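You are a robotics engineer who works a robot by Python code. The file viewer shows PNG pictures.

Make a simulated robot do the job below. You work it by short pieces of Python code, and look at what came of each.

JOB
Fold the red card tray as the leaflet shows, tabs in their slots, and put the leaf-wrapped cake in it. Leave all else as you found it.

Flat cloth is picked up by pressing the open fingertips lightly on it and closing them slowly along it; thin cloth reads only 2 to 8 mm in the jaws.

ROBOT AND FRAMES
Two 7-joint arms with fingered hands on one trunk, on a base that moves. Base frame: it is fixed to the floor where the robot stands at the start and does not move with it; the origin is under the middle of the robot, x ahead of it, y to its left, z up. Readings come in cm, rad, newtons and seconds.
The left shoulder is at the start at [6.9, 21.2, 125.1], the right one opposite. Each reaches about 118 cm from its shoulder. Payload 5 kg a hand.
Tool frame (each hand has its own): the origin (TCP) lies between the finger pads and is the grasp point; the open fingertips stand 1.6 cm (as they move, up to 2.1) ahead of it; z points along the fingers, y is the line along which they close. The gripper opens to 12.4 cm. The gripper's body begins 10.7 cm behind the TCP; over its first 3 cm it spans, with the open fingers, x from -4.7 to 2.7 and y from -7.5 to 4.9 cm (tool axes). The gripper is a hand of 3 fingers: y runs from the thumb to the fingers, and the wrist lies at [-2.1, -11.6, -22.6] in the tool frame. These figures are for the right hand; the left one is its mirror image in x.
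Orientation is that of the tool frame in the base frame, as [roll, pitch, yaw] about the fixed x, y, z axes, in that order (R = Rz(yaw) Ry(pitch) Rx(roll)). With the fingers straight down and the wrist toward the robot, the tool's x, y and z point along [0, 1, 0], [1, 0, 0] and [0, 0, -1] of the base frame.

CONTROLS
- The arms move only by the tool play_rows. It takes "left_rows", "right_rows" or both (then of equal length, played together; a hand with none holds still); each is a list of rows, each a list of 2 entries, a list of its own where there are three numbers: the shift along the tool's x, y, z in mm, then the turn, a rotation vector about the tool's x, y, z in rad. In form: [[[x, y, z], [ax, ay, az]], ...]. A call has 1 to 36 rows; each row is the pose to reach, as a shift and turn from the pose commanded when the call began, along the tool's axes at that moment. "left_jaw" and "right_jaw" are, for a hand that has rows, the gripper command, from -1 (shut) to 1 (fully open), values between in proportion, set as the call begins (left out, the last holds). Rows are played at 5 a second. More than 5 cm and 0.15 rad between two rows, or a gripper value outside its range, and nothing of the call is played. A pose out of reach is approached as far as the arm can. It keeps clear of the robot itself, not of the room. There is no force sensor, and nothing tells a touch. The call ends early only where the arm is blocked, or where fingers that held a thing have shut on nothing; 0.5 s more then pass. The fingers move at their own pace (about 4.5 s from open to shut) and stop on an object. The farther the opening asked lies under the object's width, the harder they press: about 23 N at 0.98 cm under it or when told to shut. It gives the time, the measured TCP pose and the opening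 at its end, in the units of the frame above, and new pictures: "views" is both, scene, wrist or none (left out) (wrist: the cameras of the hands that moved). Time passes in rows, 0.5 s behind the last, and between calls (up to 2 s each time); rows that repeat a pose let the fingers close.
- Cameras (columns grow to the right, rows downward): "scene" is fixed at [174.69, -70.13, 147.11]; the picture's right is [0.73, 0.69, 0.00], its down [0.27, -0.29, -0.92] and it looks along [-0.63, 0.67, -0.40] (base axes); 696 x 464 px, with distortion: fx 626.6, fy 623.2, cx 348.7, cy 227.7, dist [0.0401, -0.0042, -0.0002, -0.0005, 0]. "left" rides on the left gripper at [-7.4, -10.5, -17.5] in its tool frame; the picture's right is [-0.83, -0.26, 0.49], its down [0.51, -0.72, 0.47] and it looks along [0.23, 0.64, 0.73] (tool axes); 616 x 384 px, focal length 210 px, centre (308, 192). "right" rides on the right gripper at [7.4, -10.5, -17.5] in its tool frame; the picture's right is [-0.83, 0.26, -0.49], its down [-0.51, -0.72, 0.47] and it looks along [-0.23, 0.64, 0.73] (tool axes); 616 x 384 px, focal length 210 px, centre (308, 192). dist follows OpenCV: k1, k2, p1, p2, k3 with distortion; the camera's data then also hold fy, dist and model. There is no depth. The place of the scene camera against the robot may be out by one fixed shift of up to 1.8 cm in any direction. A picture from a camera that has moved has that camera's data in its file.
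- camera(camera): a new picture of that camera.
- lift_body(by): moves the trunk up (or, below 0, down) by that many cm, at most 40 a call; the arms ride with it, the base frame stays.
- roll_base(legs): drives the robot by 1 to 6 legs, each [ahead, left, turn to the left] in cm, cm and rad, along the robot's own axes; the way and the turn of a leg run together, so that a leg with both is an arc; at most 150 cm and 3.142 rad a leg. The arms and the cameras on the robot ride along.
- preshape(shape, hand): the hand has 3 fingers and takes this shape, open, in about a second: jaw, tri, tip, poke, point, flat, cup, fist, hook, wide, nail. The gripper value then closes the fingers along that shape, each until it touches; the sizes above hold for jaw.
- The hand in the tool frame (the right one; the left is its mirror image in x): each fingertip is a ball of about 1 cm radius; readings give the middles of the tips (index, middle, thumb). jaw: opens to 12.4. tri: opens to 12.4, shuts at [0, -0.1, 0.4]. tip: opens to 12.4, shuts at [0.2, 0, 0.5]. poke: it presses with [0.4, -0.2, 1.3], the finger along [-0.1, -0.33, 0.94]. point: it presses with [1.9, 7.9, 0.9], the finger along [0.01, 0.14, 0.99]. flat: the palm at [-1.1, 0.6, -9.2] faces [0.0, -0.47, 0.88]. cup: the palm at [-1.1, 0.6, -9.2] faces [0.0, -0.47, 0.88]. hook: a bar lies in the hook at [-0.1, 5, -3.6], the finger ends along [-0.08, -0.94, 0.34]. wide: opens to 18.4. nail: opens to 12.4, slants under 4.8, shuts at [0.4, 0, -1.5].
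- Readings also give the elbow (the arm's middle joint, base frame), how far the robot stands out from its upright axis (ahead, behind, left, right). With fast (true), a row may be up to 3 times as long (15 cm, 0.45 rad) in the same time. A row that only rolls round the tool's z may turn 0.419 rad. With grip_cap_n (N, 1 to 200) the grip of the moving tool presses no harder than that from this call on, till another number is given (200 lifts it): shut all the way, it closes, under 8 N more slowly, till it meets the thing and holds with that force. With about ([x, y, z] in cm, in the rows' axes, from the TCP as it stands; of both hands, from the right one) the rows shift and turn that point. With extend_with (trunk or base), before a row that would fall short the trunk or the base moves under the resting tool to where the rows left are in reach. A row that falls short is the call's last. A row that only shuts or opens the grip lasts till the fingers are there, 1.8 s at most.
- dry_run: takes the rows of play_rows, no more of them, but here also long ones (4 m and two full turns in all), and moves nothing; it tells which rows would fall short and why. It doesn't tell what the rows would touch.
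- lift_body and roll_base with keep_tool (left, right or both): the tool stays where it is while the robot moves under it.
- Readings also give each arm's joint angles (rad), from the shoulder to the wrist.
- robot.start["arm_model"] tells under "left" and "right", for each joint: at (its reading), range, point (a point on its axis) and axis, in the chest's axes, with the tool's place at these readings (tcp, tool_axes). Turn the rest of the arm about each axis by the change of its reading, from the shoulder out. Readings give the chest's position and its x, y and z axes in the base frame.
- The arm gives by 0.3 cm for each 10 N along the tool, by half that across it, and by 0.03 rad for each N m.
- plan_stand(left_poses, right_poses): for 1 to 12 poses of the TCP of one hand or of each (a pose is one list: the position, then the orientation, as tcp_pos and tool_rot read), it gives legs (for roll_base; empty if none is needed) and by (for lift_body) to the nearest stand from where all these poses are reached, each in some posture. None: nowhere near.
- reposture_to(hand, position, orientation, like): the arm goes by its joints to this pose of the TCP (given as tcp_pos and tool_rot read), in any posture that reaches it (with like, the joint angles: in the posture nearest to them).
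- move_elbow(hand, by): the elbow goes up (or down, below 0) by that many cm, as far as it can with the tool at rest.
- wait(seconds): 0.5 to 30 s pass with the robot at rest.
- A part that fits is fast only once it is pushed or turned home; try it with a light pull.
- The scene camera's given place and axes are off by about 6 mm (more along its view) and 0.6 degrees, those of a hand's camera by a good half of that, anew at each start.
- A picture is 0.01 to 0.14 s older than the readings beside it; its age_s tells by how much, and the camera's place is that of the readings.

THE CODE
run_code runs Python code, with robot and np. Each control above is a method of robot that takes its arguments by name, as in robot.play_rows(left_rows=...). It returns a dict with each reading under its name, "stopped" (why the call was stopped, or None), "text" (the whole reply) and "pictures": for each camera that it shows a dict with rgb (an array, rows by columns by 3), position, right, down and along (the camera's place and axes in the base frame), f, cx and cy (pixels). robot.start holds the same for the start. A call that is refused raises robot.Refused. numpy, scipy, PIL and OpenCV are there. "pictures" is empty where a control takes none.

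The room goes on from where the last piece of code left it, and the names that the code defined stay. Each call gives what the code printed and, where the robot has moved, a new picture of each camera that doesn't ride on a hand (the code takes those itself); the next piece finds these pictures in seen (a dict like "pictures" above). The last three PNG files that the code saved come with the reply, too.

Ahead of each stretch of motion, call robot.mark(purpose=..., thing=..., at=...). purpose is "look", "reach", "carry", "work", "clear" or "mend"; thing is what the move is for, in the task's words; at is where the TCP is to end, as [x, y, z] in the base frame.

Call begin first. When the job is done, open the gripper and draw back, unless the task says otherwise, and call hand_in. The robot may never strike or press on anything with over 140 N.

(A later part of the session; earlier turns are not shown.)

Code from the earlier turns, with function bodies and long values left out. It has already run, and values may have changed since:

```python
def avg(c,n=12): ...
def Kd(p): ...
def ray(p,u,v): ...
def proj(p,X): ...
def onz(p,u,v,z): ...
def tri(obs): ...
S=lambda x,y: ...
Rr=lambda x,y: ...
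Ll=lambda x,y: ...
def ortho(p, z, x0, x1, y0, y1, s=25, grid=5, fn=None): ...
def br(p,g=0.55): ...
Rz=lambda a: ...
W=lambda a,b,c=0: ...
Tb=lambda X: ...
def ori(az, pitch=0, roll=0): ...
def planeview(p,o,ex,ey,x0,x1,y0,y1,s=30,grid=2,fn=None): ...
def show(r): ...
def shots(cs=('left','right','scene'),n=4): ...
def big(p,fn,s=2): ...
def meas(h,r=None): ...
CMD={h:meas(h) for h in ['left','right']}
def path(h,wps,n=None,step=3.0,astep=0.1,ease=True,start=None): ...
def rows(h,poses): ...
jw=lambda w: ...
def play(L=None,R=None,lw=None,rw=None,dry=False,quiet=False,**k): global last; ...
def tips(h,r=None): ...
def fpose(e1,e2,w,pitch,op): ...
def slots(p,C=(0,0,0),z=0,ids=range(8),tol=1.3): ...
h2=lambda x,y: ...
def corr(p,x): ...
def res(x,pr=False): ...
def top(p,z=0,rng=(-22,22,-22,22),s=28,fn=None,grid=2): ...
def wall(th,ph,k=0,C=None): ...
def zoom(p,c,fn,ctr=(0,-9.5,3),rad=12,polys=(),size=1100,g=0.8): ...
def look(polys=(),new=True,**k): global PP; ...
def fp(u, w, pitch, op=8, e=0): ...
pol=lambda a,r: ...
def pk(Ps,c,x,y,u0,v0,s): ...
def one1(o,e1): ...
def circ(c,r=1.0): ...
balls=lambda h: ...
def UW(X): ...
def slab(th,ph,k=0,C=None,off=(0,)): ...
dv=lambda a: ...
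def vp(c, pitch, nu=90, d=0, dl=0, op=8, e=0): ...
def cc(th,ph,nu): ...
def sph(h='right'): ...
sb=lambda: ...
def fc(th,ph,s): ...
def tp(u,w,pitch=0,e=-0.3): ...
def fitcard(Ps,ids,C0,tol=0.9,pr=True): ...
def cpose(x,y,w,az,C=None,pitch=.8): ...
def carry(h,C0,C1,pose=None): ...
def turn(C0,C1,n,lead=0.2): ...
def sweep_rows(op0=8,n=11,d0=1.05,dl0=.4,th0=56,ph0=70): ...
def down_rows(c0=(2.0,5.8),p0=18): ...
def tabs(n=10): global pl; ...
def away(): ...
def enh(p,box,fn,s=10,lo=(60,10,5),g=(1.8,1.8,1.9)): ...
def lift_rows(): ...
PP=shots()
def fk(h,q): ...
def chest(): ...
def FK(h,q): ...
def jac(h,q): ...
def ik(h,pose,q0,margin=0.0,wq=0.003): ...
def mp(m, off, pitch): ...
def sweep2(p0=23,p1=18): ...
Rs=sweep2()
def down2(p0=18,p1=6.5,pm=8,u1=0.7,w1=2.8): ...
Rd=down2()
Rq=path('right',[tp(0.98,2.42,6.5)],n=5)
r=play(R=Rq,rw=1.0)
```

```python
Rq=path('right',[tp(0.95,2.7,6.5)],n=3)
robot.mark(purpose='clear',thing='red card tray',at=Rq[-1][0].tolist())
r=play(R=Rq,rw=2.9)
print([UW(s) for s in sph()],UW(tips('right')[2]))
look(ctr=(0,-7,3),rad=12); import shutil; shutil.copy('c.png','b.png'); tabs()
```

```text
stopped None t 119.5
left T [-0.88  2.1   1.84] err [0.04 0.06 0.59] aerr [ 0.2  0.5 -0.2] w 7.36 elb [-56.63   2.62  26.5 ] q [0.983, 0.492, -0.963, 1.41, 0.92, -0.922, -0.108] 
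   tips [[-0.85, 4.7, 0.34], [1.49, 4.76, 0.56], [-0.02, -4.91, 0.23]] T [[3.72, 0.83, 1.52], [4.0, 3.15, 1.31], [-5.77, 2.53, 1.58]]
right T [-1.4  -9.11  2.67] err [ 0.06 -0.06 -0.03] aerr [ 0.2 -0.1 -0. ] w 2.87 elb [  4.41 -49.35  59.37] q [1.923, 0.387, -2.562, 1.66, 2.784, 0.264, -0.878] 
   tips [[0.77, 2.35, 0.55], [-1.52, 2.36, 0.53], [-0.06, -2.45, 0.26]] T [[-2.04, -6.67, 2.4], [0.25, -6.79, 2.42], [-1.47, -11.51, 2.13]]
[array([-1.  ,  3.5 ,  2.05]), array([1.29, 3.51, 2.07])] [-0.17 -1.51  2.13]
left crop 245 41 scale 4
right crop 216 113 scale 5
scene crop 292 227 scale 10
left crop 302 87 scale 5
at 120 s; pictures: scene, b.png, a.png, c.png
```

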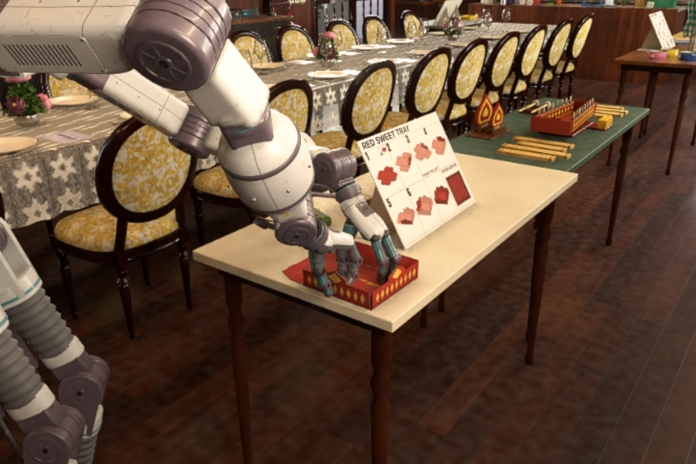

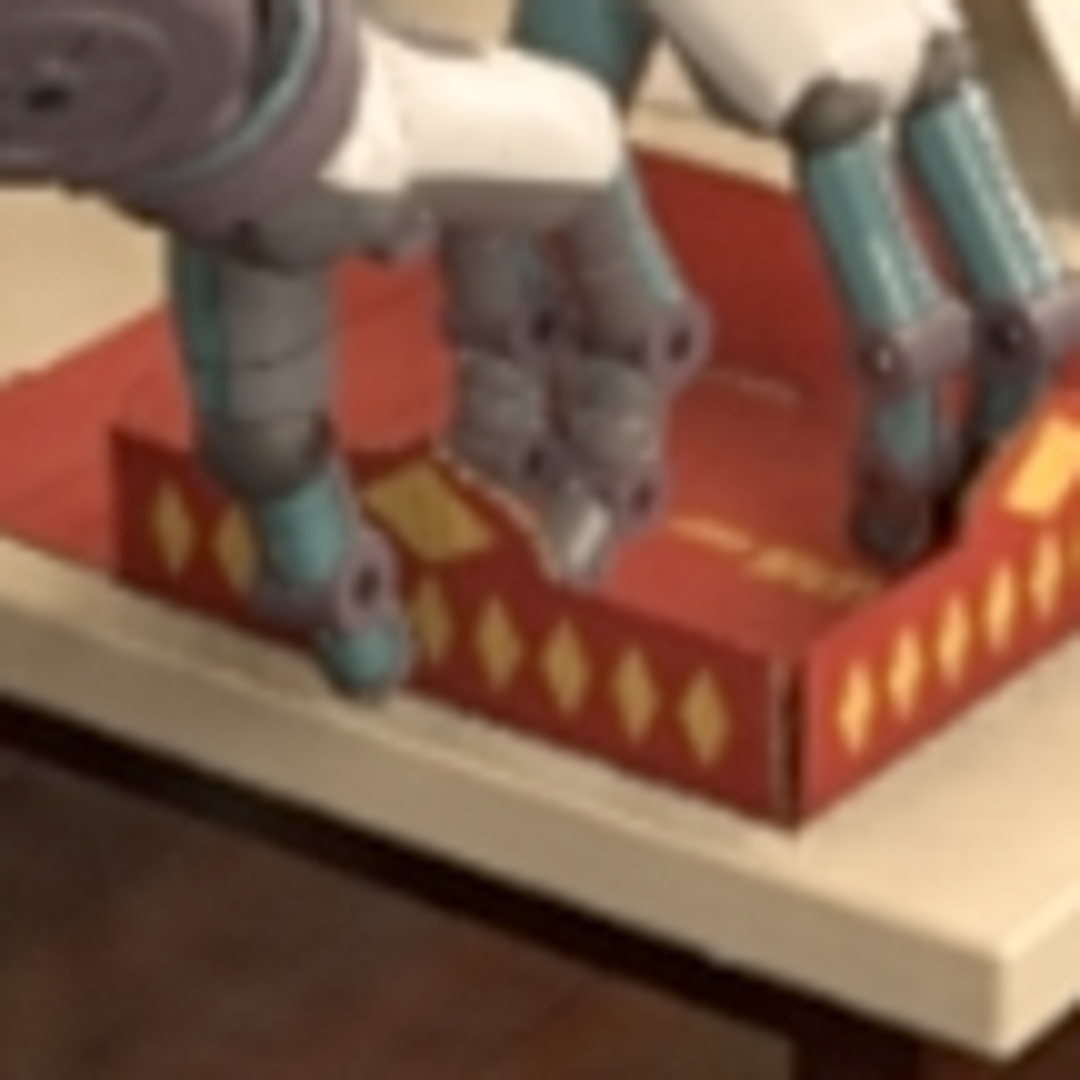

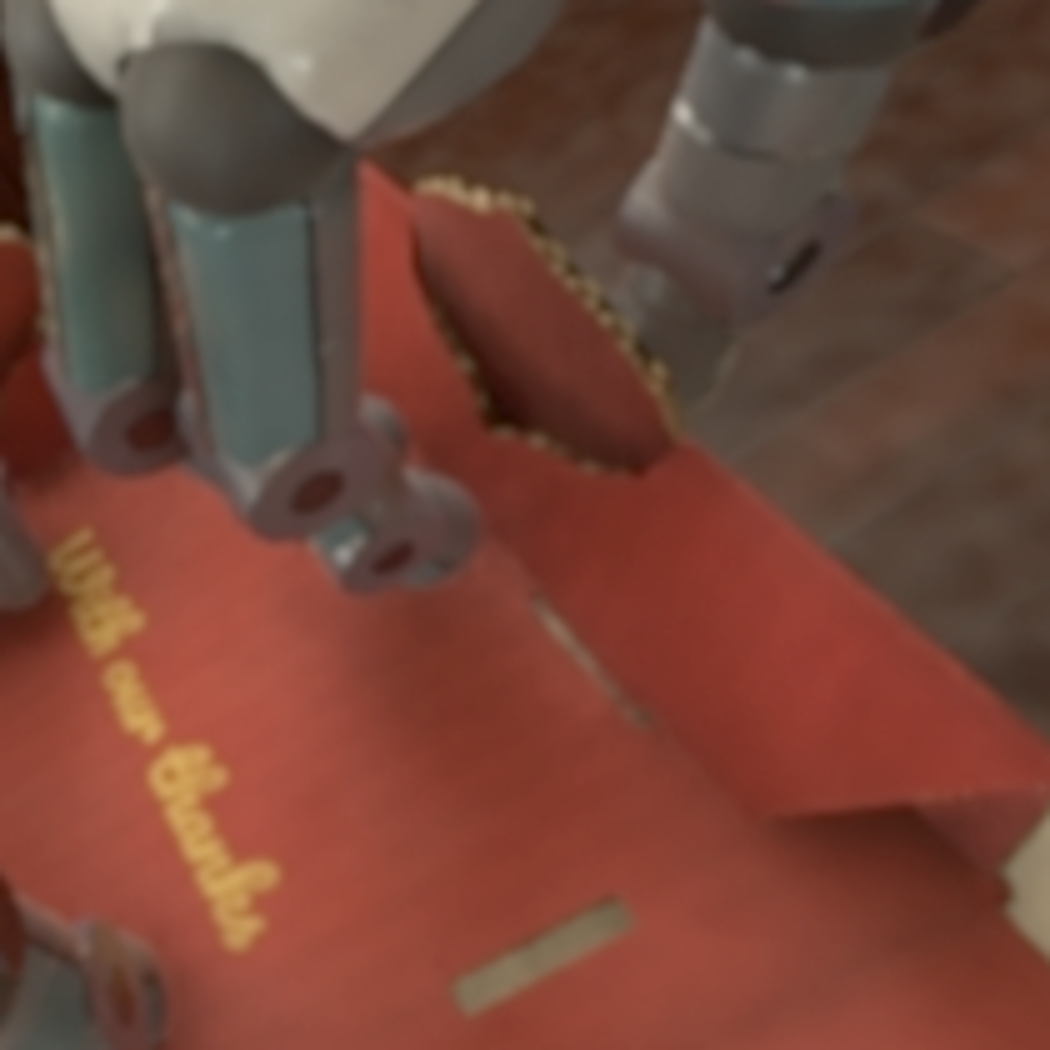

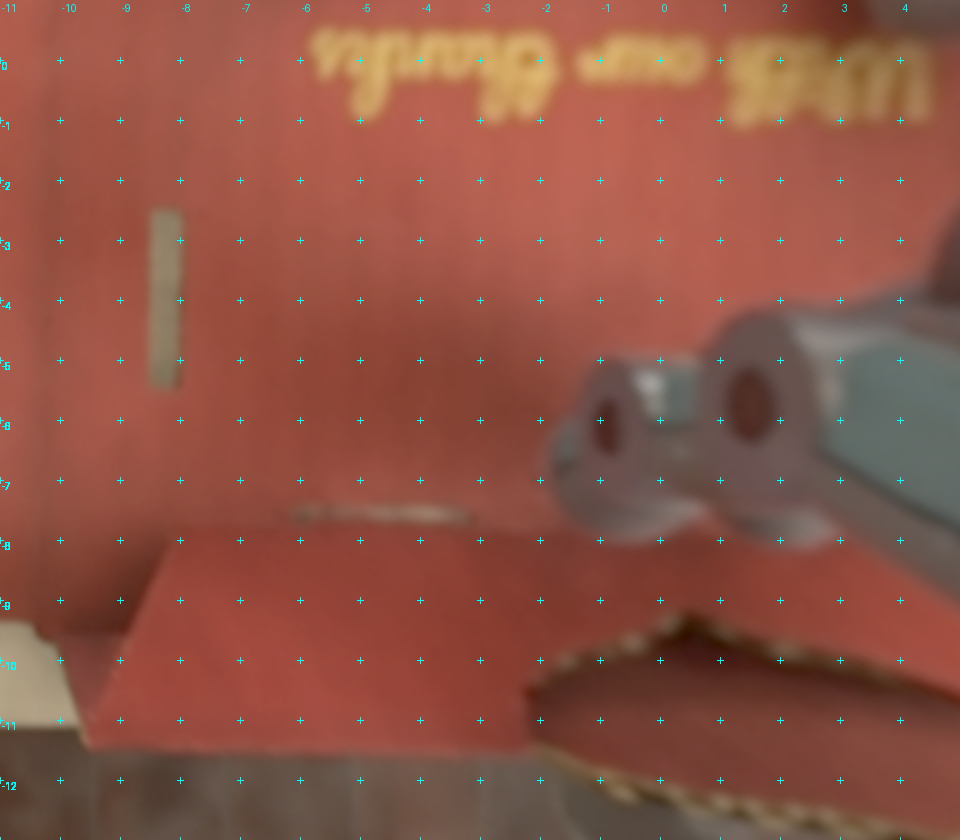

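```python
CARD=np.array([-0.58,-0.44,-2.3])
Ra=path('right',[tp(0.4,8.0,8),tp(-4.5,8.8,17),(W(-0.6,-20.5,6),ori(90,36)),(W(-0.6,-25.6,-1.8),ori(90,56))],n=15)
r=play(R=Ra,dry=True)
for p,R in Ra: print([UW(Tb(p+R@np.array(x))).round(1) for x in ([0.88,3.5,0.92],[0,-3.5,0.7])])
```

```text
every row is in reach
right fingertips at the last pose, as now bent (base frame): [[90.3, 1.4, 77.9], [92.6, 1.7, 77.9], [91.5, -1.4, 73.9]]
[array([-1.3,  4.4,  4. ]), array([-0.5, -2.6,  3.4])]
[array([-1.3,  4.3,  5.9]), array([-0.4, -2.7,  5.3])]
[array([-1.2,  4.1,  7.4]), array([-0.3, -2.9,  6.6])]
[array([-1.2,  2.9,  8.2]), array([-0.3, -4. ,  7.1])]
[array([-1.2,  0.2,  8.8]), array([-0.3, -6.7,  7.2])]
[array([-1.1, -1.9,  9. ]), array([-0.2, -8.6,  6.9])]
[array([-0.9, -3.6,  8.9]), array([  0.1, -10. ,   6.2])]
[array([-0.5, -5.1,  8.3]), array([  0.5, -11.3,   5.1])]
[array([-0.3, -6.5,  7.7]), array([  0.8, -12.4,   4. ])]
[array([-0.2, -7.9,  6.9]), array([  0.9, -13.5,   2.7])]
[array([-0.1, -9.2,  5.8]), array([  1. , -14.5,   1.2])]
[array([ -0. , -10.4,   4.5]), array([  1.1, -15.3,  -0.5])]
[array([  0. , -11.4,   3.1]), array([  1.1, -16. ,  -2.2])]
[array([  0. , -12.3,   1.7]), array([  1.1, -16.6,  -3.8])]
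[array([  0. , -13. ,   0.6]), array([  1. , -17. ,  -5.1])]
at 120 s; pictures: scene
```

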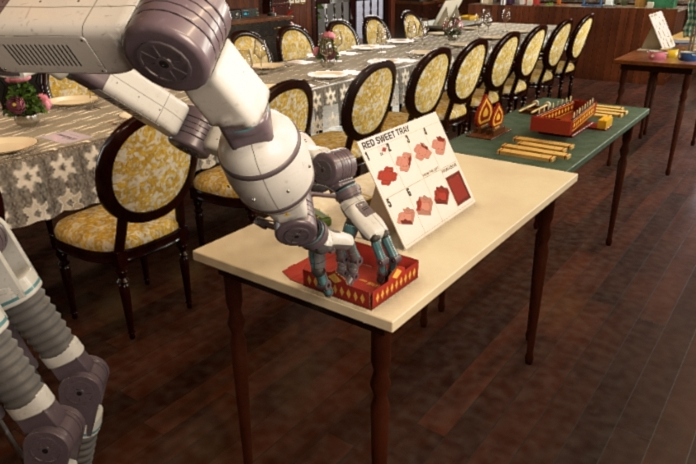

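```python
robot.mark(purpose='clear',thing='red card tray',at=Ra[-1][0].tolist())
r=play(R=Ra,rw=4.8,grip_cap_n=200)
look(slab(90,154,0)[:1]+slab(90,154,1)[:1]+slab(90,154,2)[:1]+wall(0,0,3)+wall(0,0)[2:],ctr=(0,-1,2),rad=17)
fitcard(PP,{'left':[7],'scene':[6,7]},CARD)
```

```text
stopped None t 123.1
left T [-0.88  2.03  1.86] err [ 0.04 -0.01  0.61] aerr [ 0.1  0.4 -0.2] w 7.45 elb [-56.7    2.91  27.06] q [0.981, 0.49, -0.963, 1.41, 0.918, -0.92, -0.105] 
   tips [[-0.85, 4.7, 0.34], [1.5, 4.67, 0.38], [0.07, -4.84, 0.37]] T [[3.73, 0.75, 1.55], [3.91, 3.1, 1.52], [-5.69, 2.54, 1.45]]
right T [ -0.65 -25.69  -1.96] err [-0.05 -0.09 -0.16] aerr [-0.   0.  -0.1] w 4.66 elb [  1.03 -76.65  37.43] q [1.187, 0.899, -2.039, 1.515, 1.154, 0.967, -0.075] 
   tips [[0.82, 3.4, 0.45], [-1.59, 3.41, 0.56], [-0.02, -3.4, 0.28]] T [[-1.46, -23.41, 0.61], [0.95, -23.32, 0.55], [-0.63, -27.36, -4.93]]
left crop 158 44 scale 3
right crop 213 118 scale 7
scene crop 287 201 scale 7
card [-0.43 -0.04 -2.76] [('l', 7, (0.28, 0.43)), ('s', 6, (-0.0, -0.01)), ('s', 7, (-0.27, -0.23))]
at 123 s; pictures: scene, a.png, b.png, c.png
```

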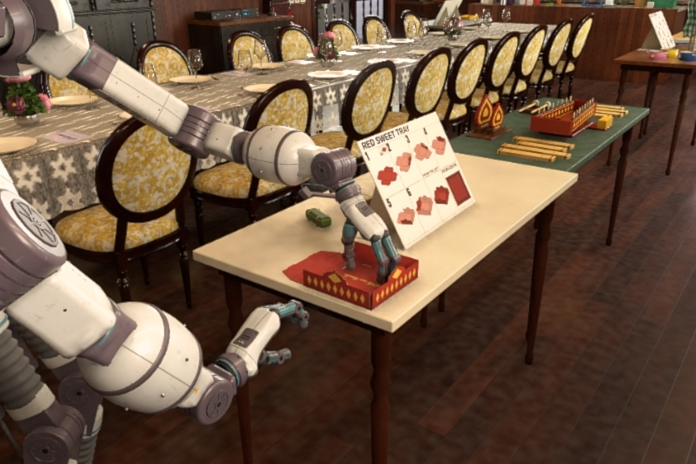

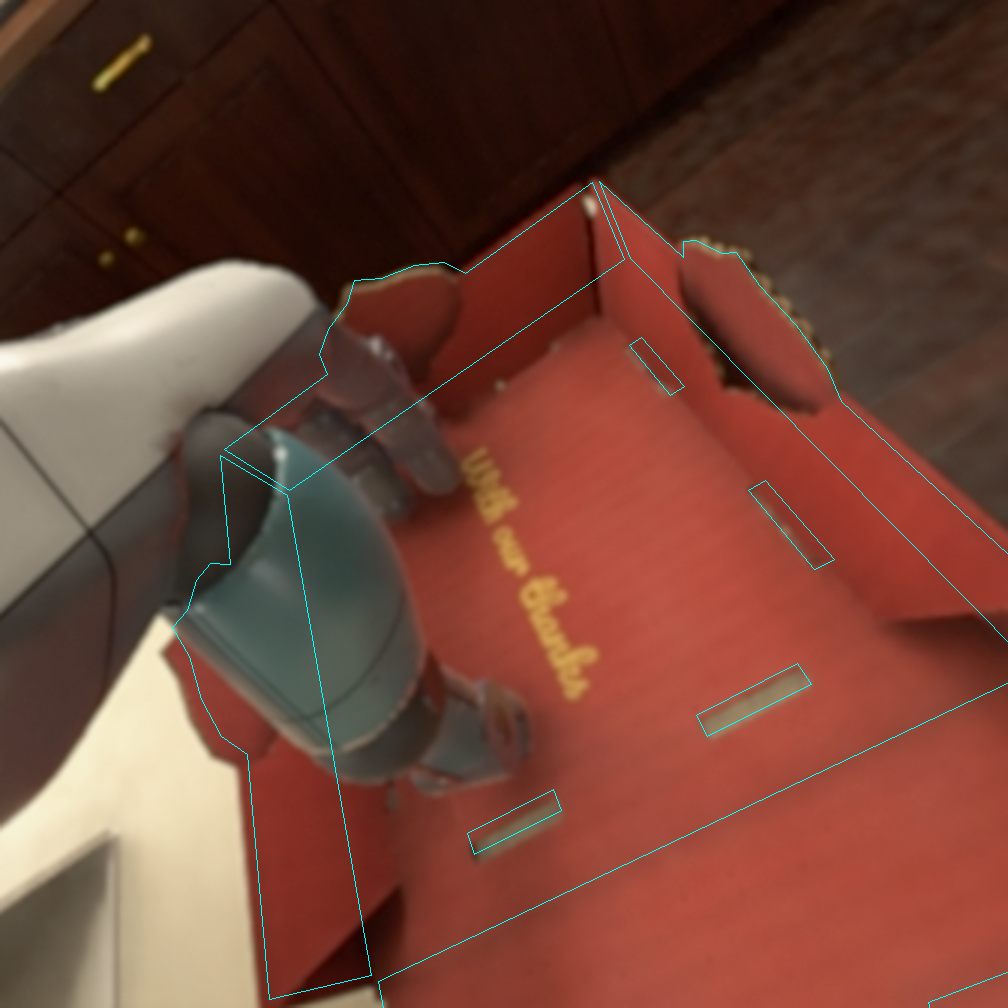

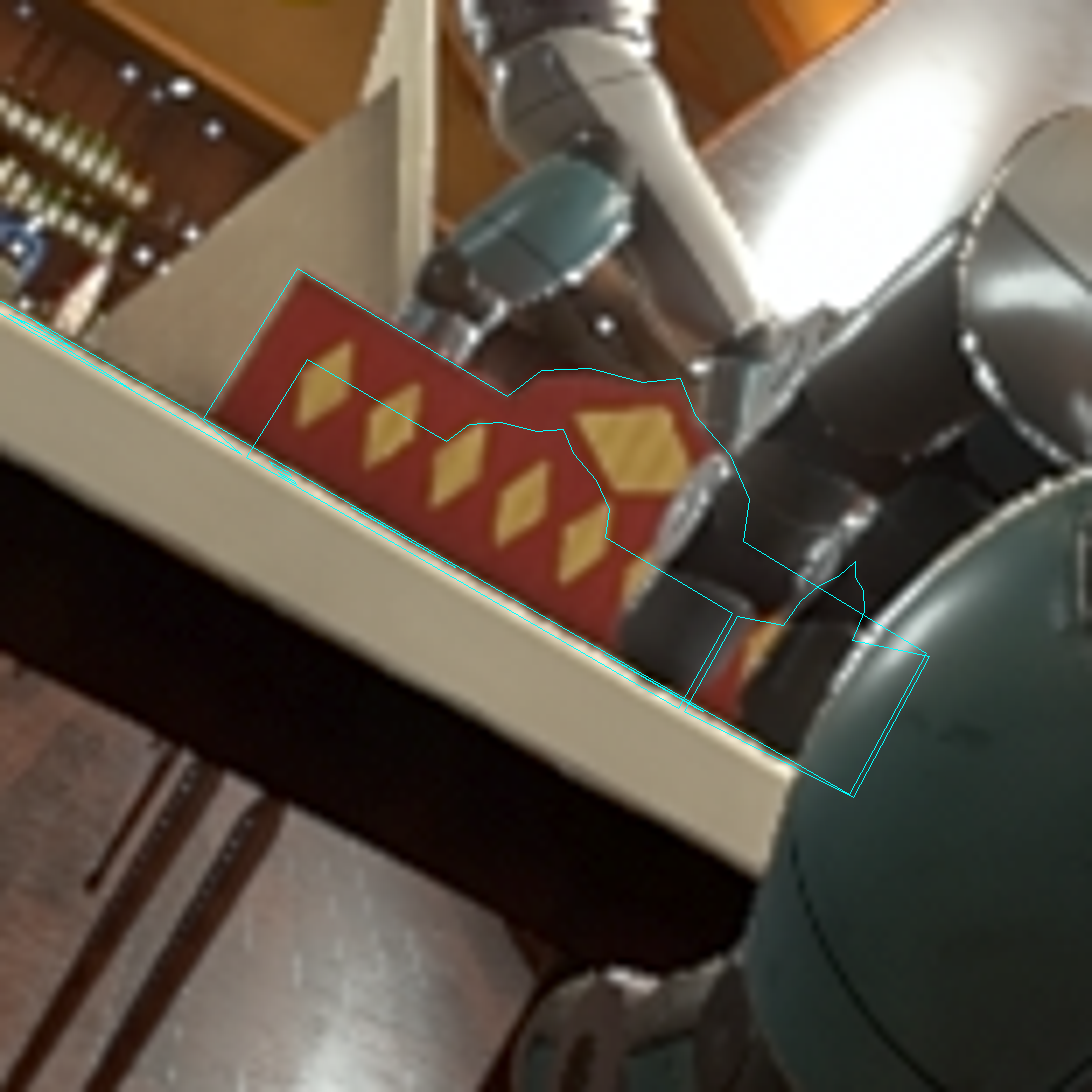

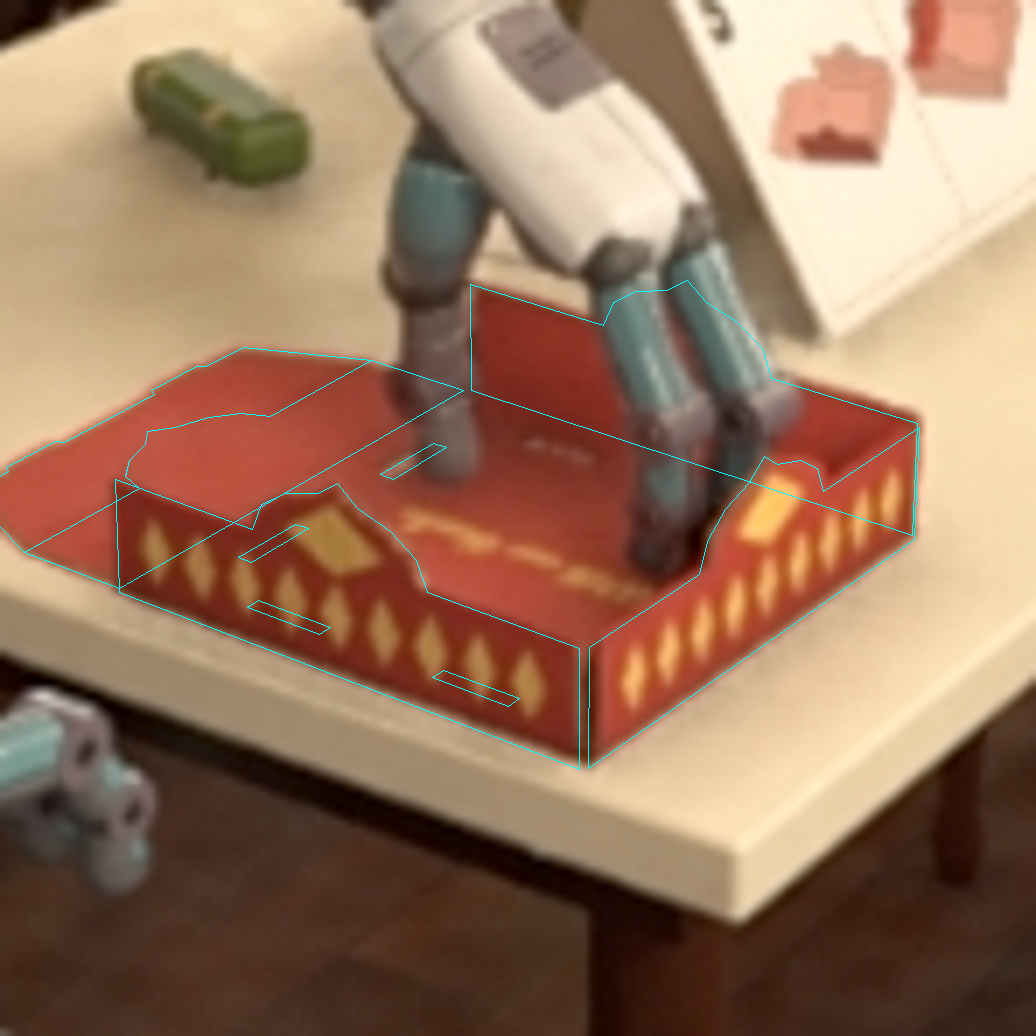

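```python
CARD=np.array([-0.65,-0.4,-2.4])
Lr=path('left',[cpose(1.2,1.7,6.6,0),cpose(3.9,0.6,9.1,0),cpose(8.5,-0.2,9.0,0),cpose(9.5,-0.3,7.7,0),cpose(9.5,-0.3,5.6,0)],n=13)
sv=CMD['left']; CMD['left']=Lr[-1]; C1=np.array([-0.5,1.2,88.5]); Lt=turn(CARD,C1,17,lead=0.6); CMD['left']=sv
r=play(L=Lr+Lt,dry=True)
print([Tb(p).round(1).tolist() for p,R in Lr]); print([Tb(p).round(1).tolist() for p,R in Lt])
if 'every row is in reach' in r['text']:
    robot.mark(purpose='reach',thing='red card tray',at=Lr[-1][0].tolist())
    r=play(L=Lr,lw=2.2)
    look(slab(90,154,0)[:1]+slab(90,154,1)[:1]+slab(90,154,2)[:1],ctr=(6,-1,4),rad=13)
```

```text
every row is in reach
left fingertips at the last pose, as now bent (base frame): [[87.7, 40.6, 83.3], [85.4, 40.4, 83.3], [87.9, 31.1, 83.2]]
[[-0.8, 2.0, 2.2], [-0.6, 1.9, 3.4], [-0.2, 1.7, 4.7], [0.3, 1.4, 6.0], [1.0, 1.0, 7.3], [2.2, 0.5, 8.6], [3.5, -0.0, 9.1], [5.2, -0.4, 9.1], [6.9, -0.8, 9.0], [8.1, -1.0, 8.9], [8.8, -1.1, 7.6], [8.8, -1.1, 6.6], [8.8, -1.1, 5.6]]
[[8.9, -0.4, 5.6], [8.9, 0.4, 5.6], [8.8, 1.3, 5.6], [8.7, 2.3, 5.6], [8.4, 3.4, 5.6], [8.1, 4.5, 5.6], [7.6, 5.6, 5.6], [7.0, 6.7, 5.6], [6.3, 7.7, 5.6], [5.5, 8.6, 5.6], [4.6, 9.2, 5.6], [3.7, 9.7, 5.6], [2.8, 10.1, 5.6], [2.0, 10.4, 5.6], [1.2, 10.5, 5.6], [0.6, 10.6, 5.6], [0.0, 10.7, 5.6]]
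stopped None t 126.1
left T [ 8.89 -1.19  5.59] err [ 0.06 -0.09 -0.01] aerr [0.1 0.1 0. ] w 2.28 elb [-46.95  -0.09  28.23] q [1.091, 0.309, -0.976, 1.244, 0.843, -0.958, -0.023] 
   tips [[-0.75, 2.01, 0.43], [1.59, 2.05, 0.51], [0.04, -2.21, 0.27]] T [[10.87, -2.02, 5.18], [11.01, 0.32, 5.11], [6.69, -1.06, 5.29]]
right T [ -0.54 -25.55  -1.87] err [ 0.06  0.05 -0.07] aerr [ 0.1 -0.  -0.2] w 4.66 elb [  1.03 -76.65  37.43] q [1.187, 0.901, -2.039, 1.513, 1.152, 0.969, -0.075] 
   tips [[0.82, 3.4, 0.45], [-1.59, 3.41, 0.56], [-0.02, -3.4, 0.28]] T [[-1.35, -23.27, 0.7], [1.06, -23.19, 0.65], [-0.53, -27.21, -4.85]]
left crop 189 134 scale 4
right crop 259 143 scale 9
scene crop 325 216 scale 9
at 126 s; pictures: scene, a.png, b.png, c.png
```

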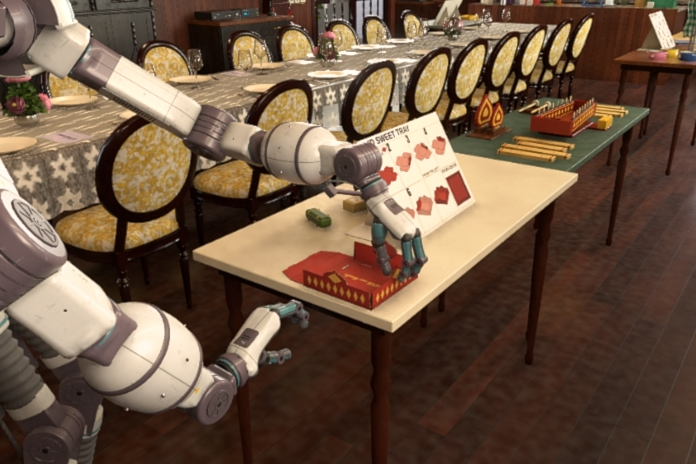

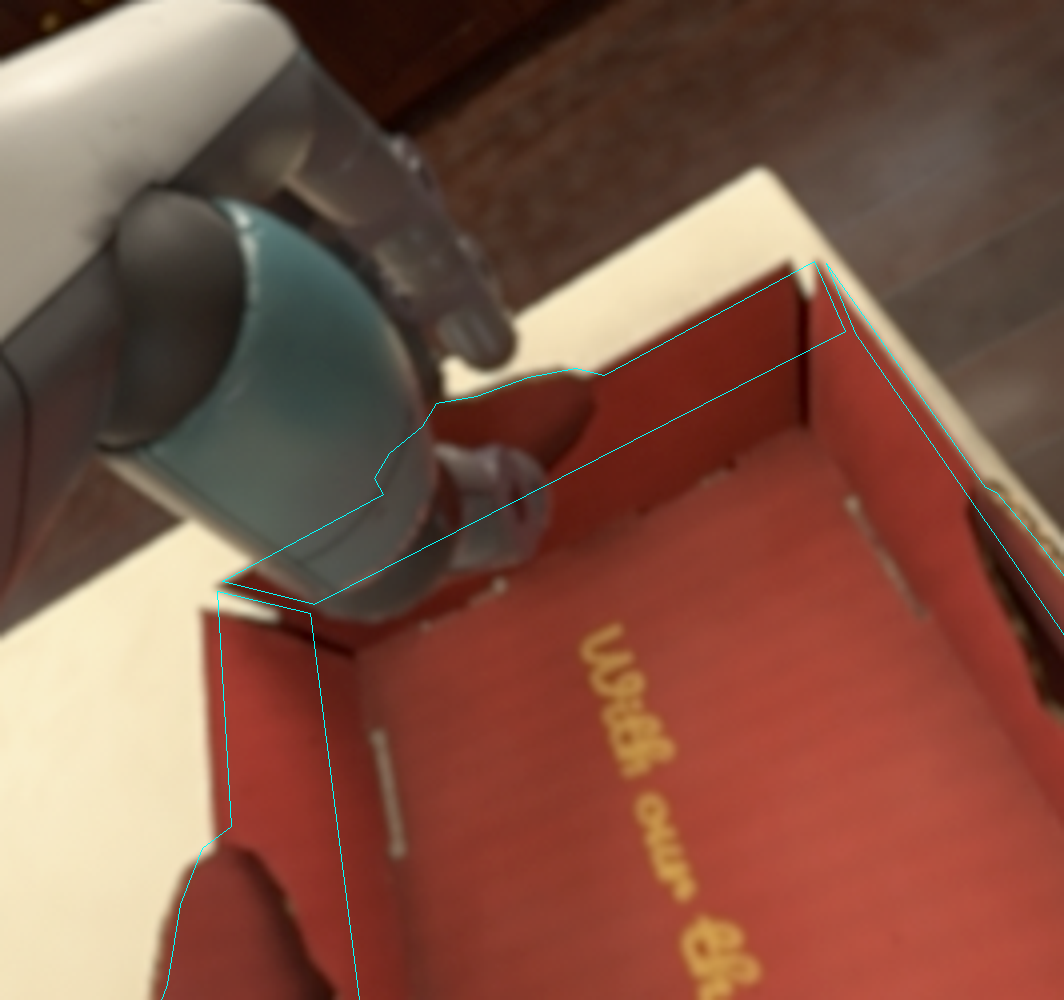

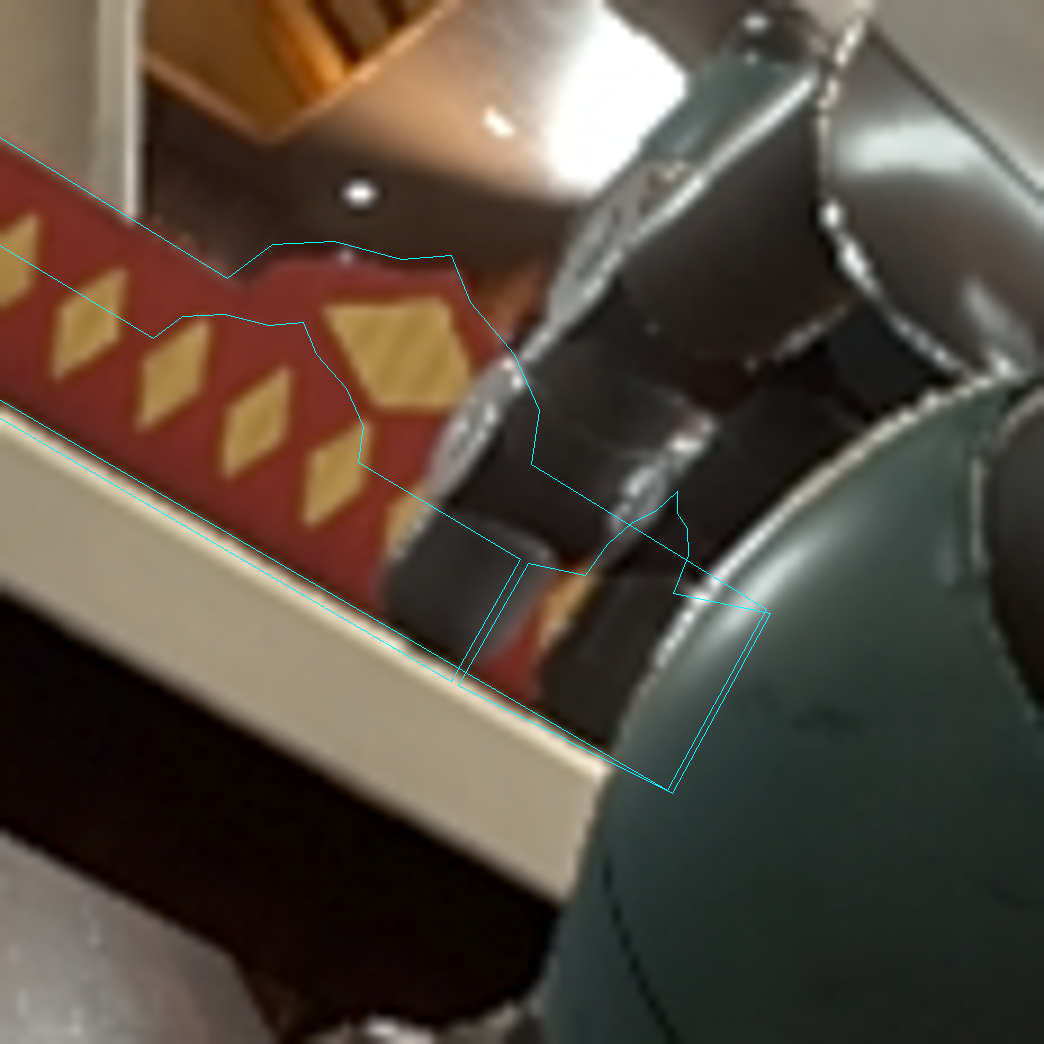

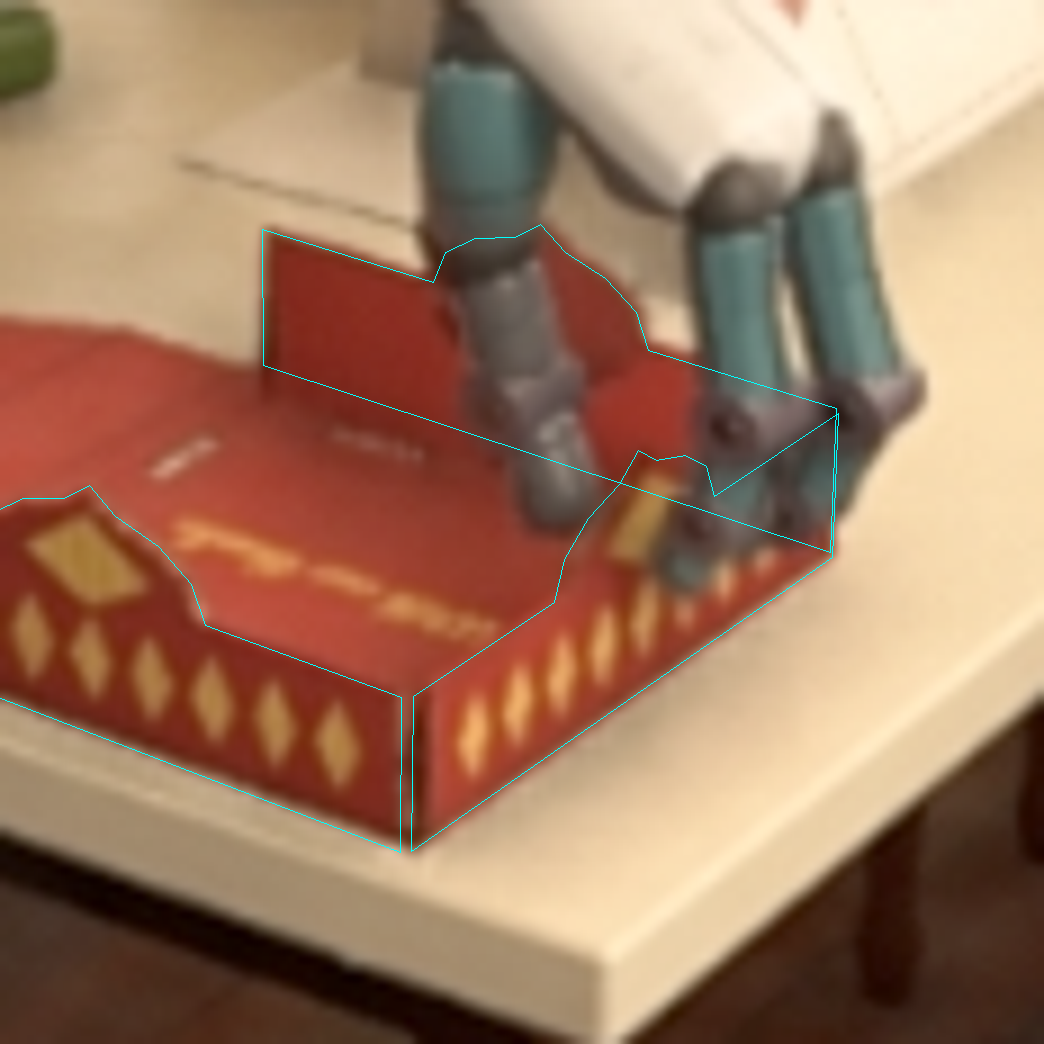

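```python
r=play(L=[CMD['left']],lw=0,grip_cap_n=10)
if r['left_gripper_width']>0.5: r=play(L=[CMD['left']]*2)
C1=np.array([-0.5,1.1,89.5]); Lt=turn(CARD,C1,17,lead=0.6)
robot.mark(purpose='work',thing='red card tray',at=Lt[-1][0].tolist())
r=play(L=Lt)
CARD=np.array([-0.5,1.1,-0.5])
look(slab(90,154,1)[:1]+slab(90,154,2)[:1]+slab(90,154,3)[:1]+wall(0,0),ctr=(0,-1,2),rad=18)
```

```text
stopped None t 127.6
left T [ 8.86 -1.16  5.58] err [ 0.04 -0.06 -0.02] aerr [0.1 0.1 0. ] w 0.01 elb [-46.95  -0.09  28.23] q [1.089, 0.309, -0.976, 1.246, 0.843, -0.958, -0.023] 
   tips [[-0.91, 0.75, 0.48], [1.61, 0.82, 0.47], [-0.02, -1.15, 0.28]] T [[9.58, -2.1, 5.11], [9.76, 0.42, 5.12], [7.72, -1.13, 5.29]]
right T [ -0.56 -25.55  -1.91] err [ 0.04  0.05 -0.11] aerr [ 0.1  0.1 -0.1] w 4.66 elb [  0.97 -76.51  37.46] q [1.187, 0.899, -2.039, 1.513, 1.152, 0.969, -0.075] 
   tips [[0.82, 3.4, 0.45], [-1.59, 3.41, 0.56], [-0.02, -3.4, 0.28]] T [[-1.37, -23.27, 0.66], [1.04, -23.18, 0.61], [-0.55, -27.21, -4.89]]
stopped None t 131.5
left T [-0.11 10.54  5.62] err [ 0.01 -0.06  0.02] aerr [ 0.4 -0.2 -0.2] w 0.09 elb [-46.28  -5.18  24.35] q [0.974, 0.206, -0.777, 1.278, -0.038, -1.658, 1.438] 
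   tips [[-0.79, 0.82, 0.4], [1.56, 0.78, 0.47], [-0.02, -1.02, 0.23]] T [[0.69, 11.36, 5.24], [-1.66, 11.35, 5.16], [-0.1, 9.52, 5.37]]
right T [ -0.53 -25.53  -1.84] err [ 0.07  0.07 -0.04] aerr [ 0.1 -0.  -0.1] w 4.66 elb [  0.86 -76.57  37.34] q [1.185, 0.899, -2.039, 1.513, 1.152, 0.969, -0.073] 
   tips [[0.82, 3.4, 0.45], [-1.59, 3.41, 0.56], [-0.02, -3.4, 0.28]] T [[-1.34, -23.26, 0.73], [1.07, -23.16, 0.68], [-0.51, -27.2, -4.82]]
left crop 137 144 scale 2
right crop 207 113 scale 6
scene crop 283 197 scale 7
at 132 s; pictures: scene, a.png, b.png, c.png
```

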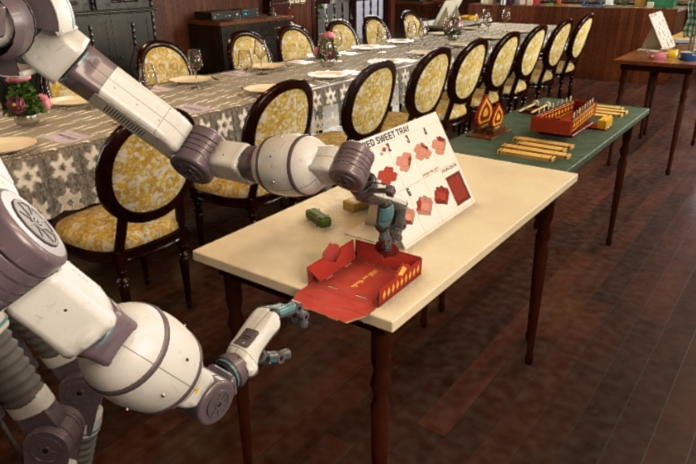

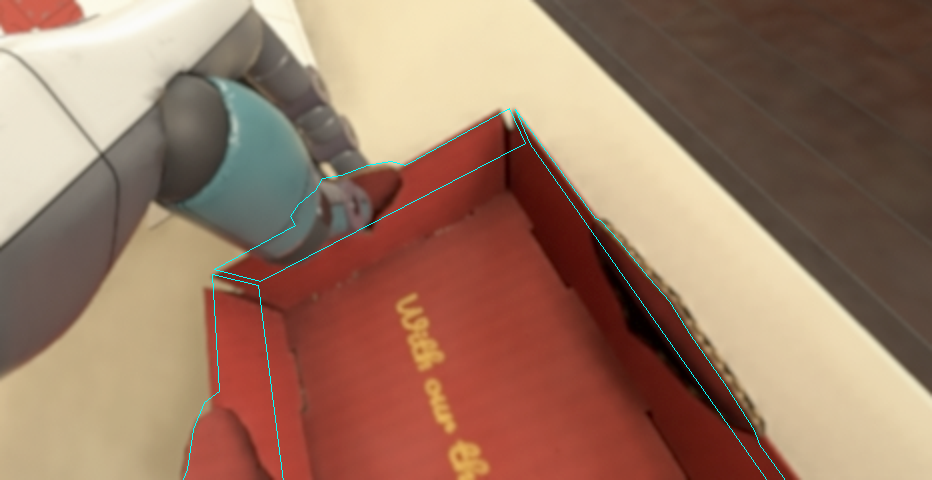

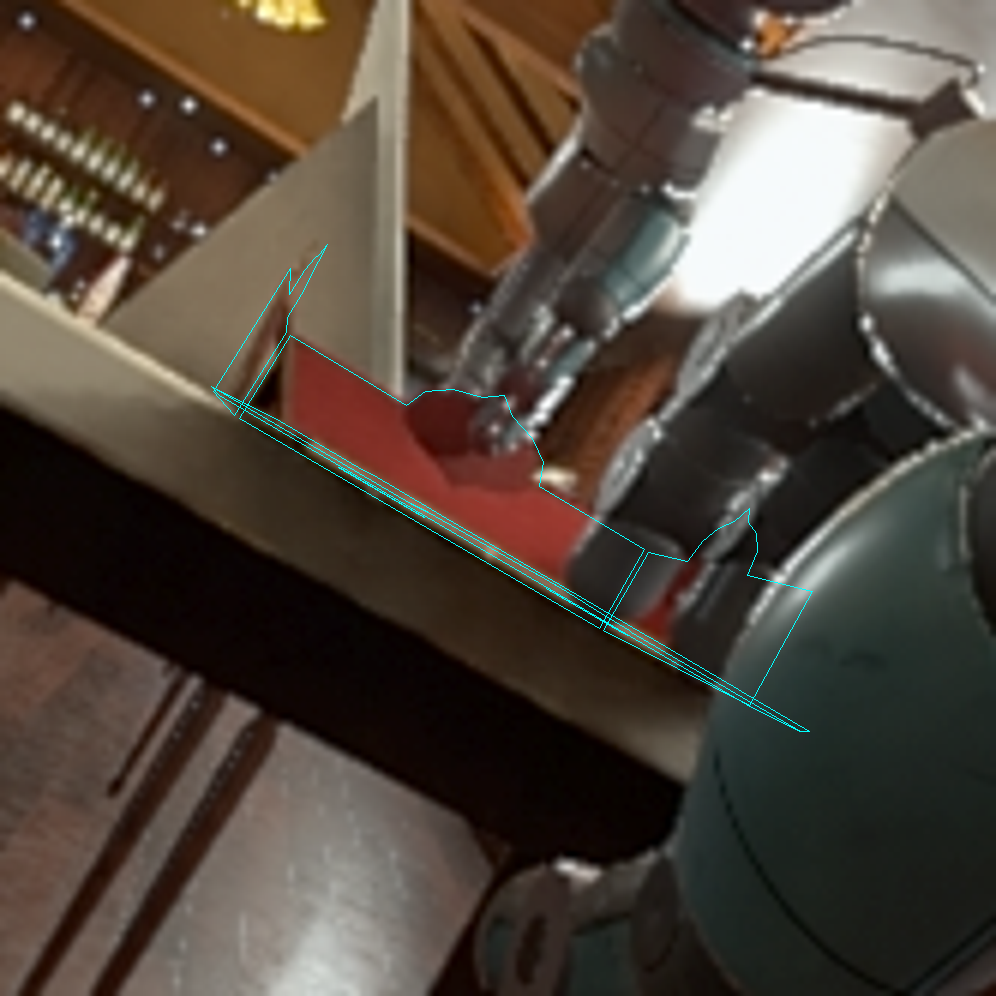

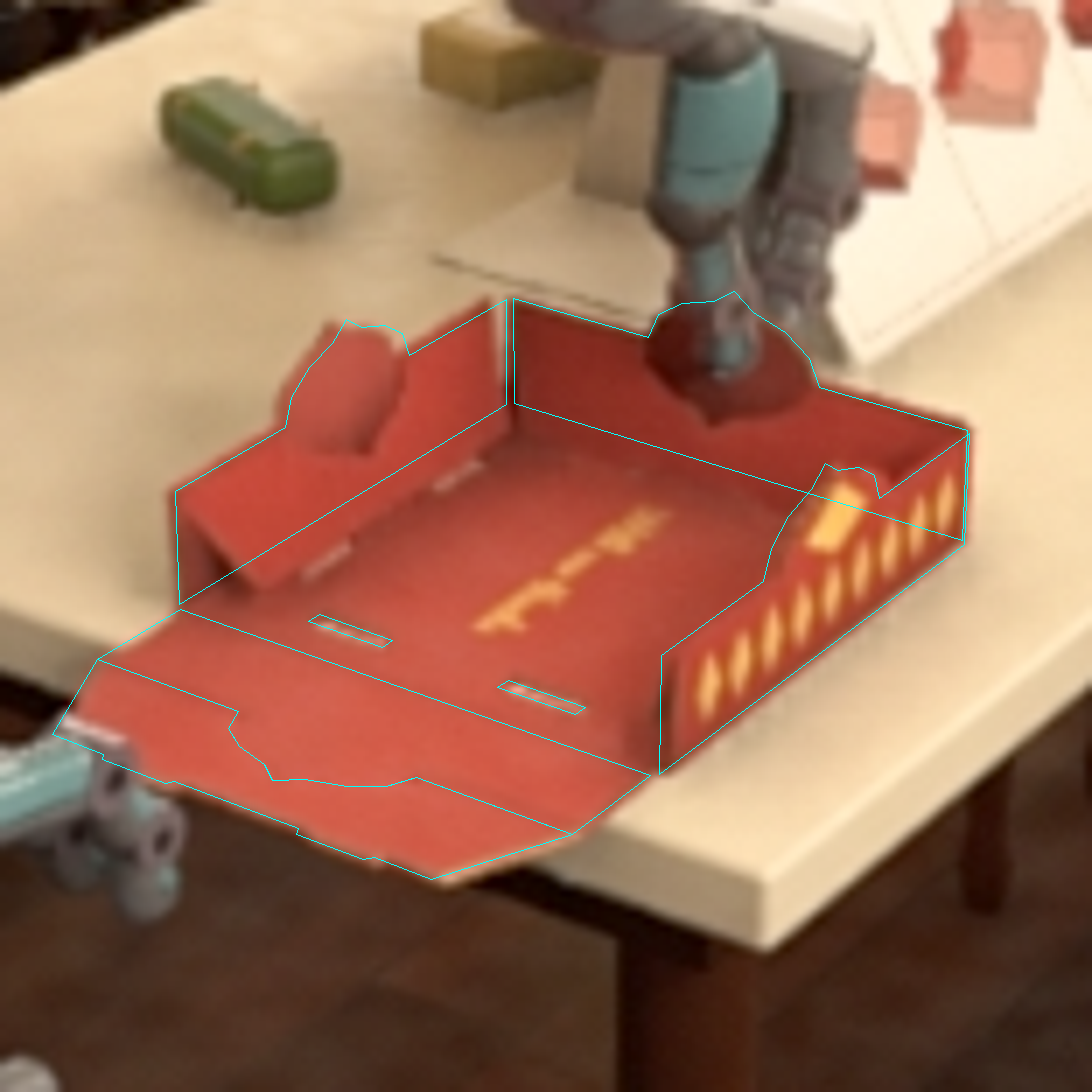

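```python
p0,R0=CMD['left']
Lh=[(p0+[0,0,0.0],R0),(p0+[0,0,0.05],R0)]
Lh+=path('left',[(p0+[0,0,2.9],R0),cpose(0.3,7.6,9.2,72),cpose(0.1,4.2,8.6,32),cpose(0,3.2,5.5,6),cpose(0,3.2,2.6,0)],n=17,start=Lh[-1])
Lh+=[cpose(0,3.2,w,0) for w in (2.0,1.55,1.25)]
r=play(L=Lh,dry=True)
for p,R in Lh: print([UW(Tb(p+R@np.array(x))).round(1)-[0,9.5,0] for x in ([0,0,0],[1.5,4.7,0.9],[0,-4.8,0.7])])
```

```text
every row is in reach
left fingertips at the last pose, as now bent (base frame): [[88.6, 28.8, 78.9], [88.3, 31.0, 78.8], [86.7, 29.3, 79.0]]
[array([0.3, 9.5, 5.6]), array([-1.2, 14.2,  4.8]), array([0.3, 4.7, 4.8])]
[array([0.3, 9.5, 5.6]), array([-1.2, 14.2,  4.8]), array([0.3, 4.7, 4.9])]
[array([0.3, 9.5, 7.9]), array([-1.2, 14.2,  7.1]), array([0.3, 4.7, 7.1])]
[array([0.3, 9.4, 8.7]), array([-1. , 14.2,  7.9]), array([0.1, 4.6, 7.9])]
[array([0.3, 9. , 9. ]), array([-0.6, 13.8,  8.1]), array([-0.3,  4.2,  8.2])]
[array([0.3, 8.2, 9.2]), array([-0.1, 13.1,  8.3]), array([-0.8,  3.5,  8.4])]
[array([0.3, 7.5, 9.2]), array([ 0.4, 12.5,  8.4]), array([-1.3,  3. ,  8.4])]
[array([0.3, 6.9, 9.2]), array([ 0.9, 11.8,  8.3]), array([-1.8,  2.6,  8.4])]
[array([0.2, 6.2, 9.1]), array([ 1.5, 11. ,  8.3]), array([-2.3,  2.2,  8.4])]
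[array([0.2, 5.6, 9. ]), array([ 2. , 10.2,  8.2]), array([-2.8,  1.9,  8.3])]
[array([0.2, 5. , 8.9]), array([2.5, 9.4, 8.1]), array([-3.3,  1.7,  8.1])]
[array([0.1, 4.5, 8.7]), array([3. , 8.6, 7.9]), array([-3.7,  1.6,  8. ])]
[array([0.1, 4.1, 8.6]), array([3.4, 7.8, 7.7]), array([-4. ,  1.7,  7.8])]
[array([0.1, 3.8, 8.2]), array([3.7, 7.1, 7.4]), array([-4.3,  1.8,  7.4])]
[array([0. , 3.5, 7.6]), array([4. , 6.4, 6.8]), array([-4.5,  2. ,  6.8])]
[array([0. , 3.3, 6.8]), array([4.3, 5.8, 6. ]), array([-4.7,  2.2,  6. ])]
[array([0. , 3.2, 5.9]), array([4.5, 5.3, 5.1]), array([-4.7,  2.6,  5.1])]
[array([0. , 3.2, 4.6]), array([4.6, 5. , 3.7]), array([-4.8,  2.9,  3.8])]
[array([0. , 3.2, 2.6]), array([4.7, 4.7, 1.8]), array([-4.8,  3.2,  1.8])]
[array([0. , 3.2, 2. ]), array([4.7, 4.7, 1.2]), array([-4.8,  3.2,  1.2])]
[array([0. , 3.2, 1.5]), array([4.7, 4.7, 0.7]), array([-4.8,  3.2,  0.8])]
[array([0. , 3.2, 1.2]), array([4.7, 4.7, 0.4]), array([-4.8,  3.2,  0.5])]
at 132 s; pictures: scene
```

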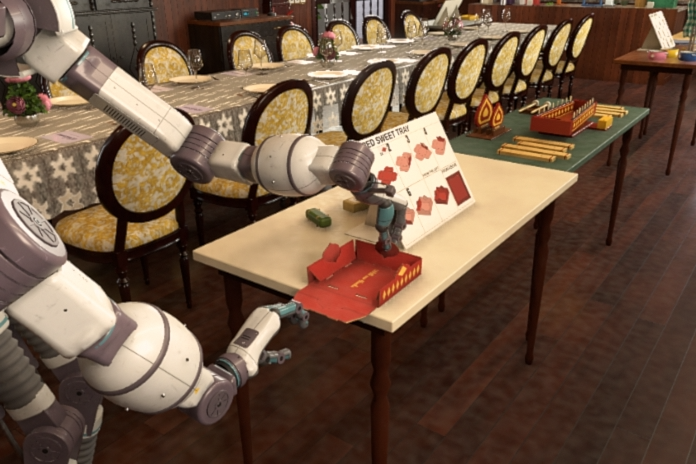

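```python
Lh2=Lh[:2]+[(p0+[0,0,1.0],R0)]+Lh[2:]
Ru=path('right',[fp(-11,-2,62,op=4.8),fp(-8.4,-2.6,66,op=4.8)],n=7)
Ru2=[CMD['right']]*(len(Lh2)-len(Ru))+Ru
print([UW(Tb(p+R@np.array([0.88,3.5,0.92]))).round(1).tolist() for p,R in [CMD['right']]+Ru])
robot.mark(purpose='reach',thing='red card tray',at=Lh2[-1][0].tolist())
r=play(L=Lh2,R=Ru2,lw=7.5,grip_cap_n=200)
PP=shots(); C1=fitcard(PP,{'left':[0,1]},CARD); C2=fitcard(PP,{'scene':[0,1]},CARD)
look(slab(90,154,1)[:1]+slab(90,154,2)[:1]+slab(90,154,3)[:1]+wall(0,0)+sb(),new=False,ctr=(0,-5,2),rad=18)
```

```text
[[-0.8, -14.5, 0.6], [-0.9, -13.9, 0.0], [-1.0, -13.1, -0.7], [-1.1, -12.1, -1.4], [-1.2, -10.9, -1.9], [-1.3, -9.8, -2.3], [-1.3, -8.8, -2.5], [-1.2, -8.0, -2.6]]
stopped None t 139.2
left T [-0.48  4.14  1.83] err [-0.01 -0.16  0.58] aerr [ 0.   0.4 -0.4] w 7.52 elb [-56.06   2.98  26.99] q [0.997, 0.492, -0.965, 1.379, 0.89, -0.909, -0.038] 
   tips [[-0.82, 4.7, 0.45], [1.57, 4.75, 0.42], [0.13, -4.86, 0.27]] T [[4.21, 3.25, 1.41], [4.3, 5.64, 1.44], [-5.33, 4.35, 1.53]]
right T [ -1.04 -18.77  -5.37] err [-0.02 -0.11  0.07] aerr [ 0.4 -0.1  0.1] w 4.75 elb [ -1.93 -68.27  29.95] q [1.075, 0.679, -1.979, 1.22, 1.15, 1.187, -0.021] 
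   tips [[0.82, 3.4, 0.45], [-1.54, 3.27, 0.49], [0.01, -3.52, 0.33]] T [[-1.86, -16.99, -2.43], [0.5, -17.02, -2.57], [-1.05, -19.87, -8.73]]
card [-0.61  1.01  1.33] [('l', 0, (0.02, 0.0)), ('l', 1, (-0.02, -0.0))]
card [-0.57  0.84  1.05] [('s', 0, (-0.04, -0.0)), ('s', 1, (0.04, 0.0))]
left crop 192 0 scale 2
right crop 200 89 scale 5
scene crop 271 201 scale 6
at 139 s; pictures: scene, a.png, b.png, c.png
```

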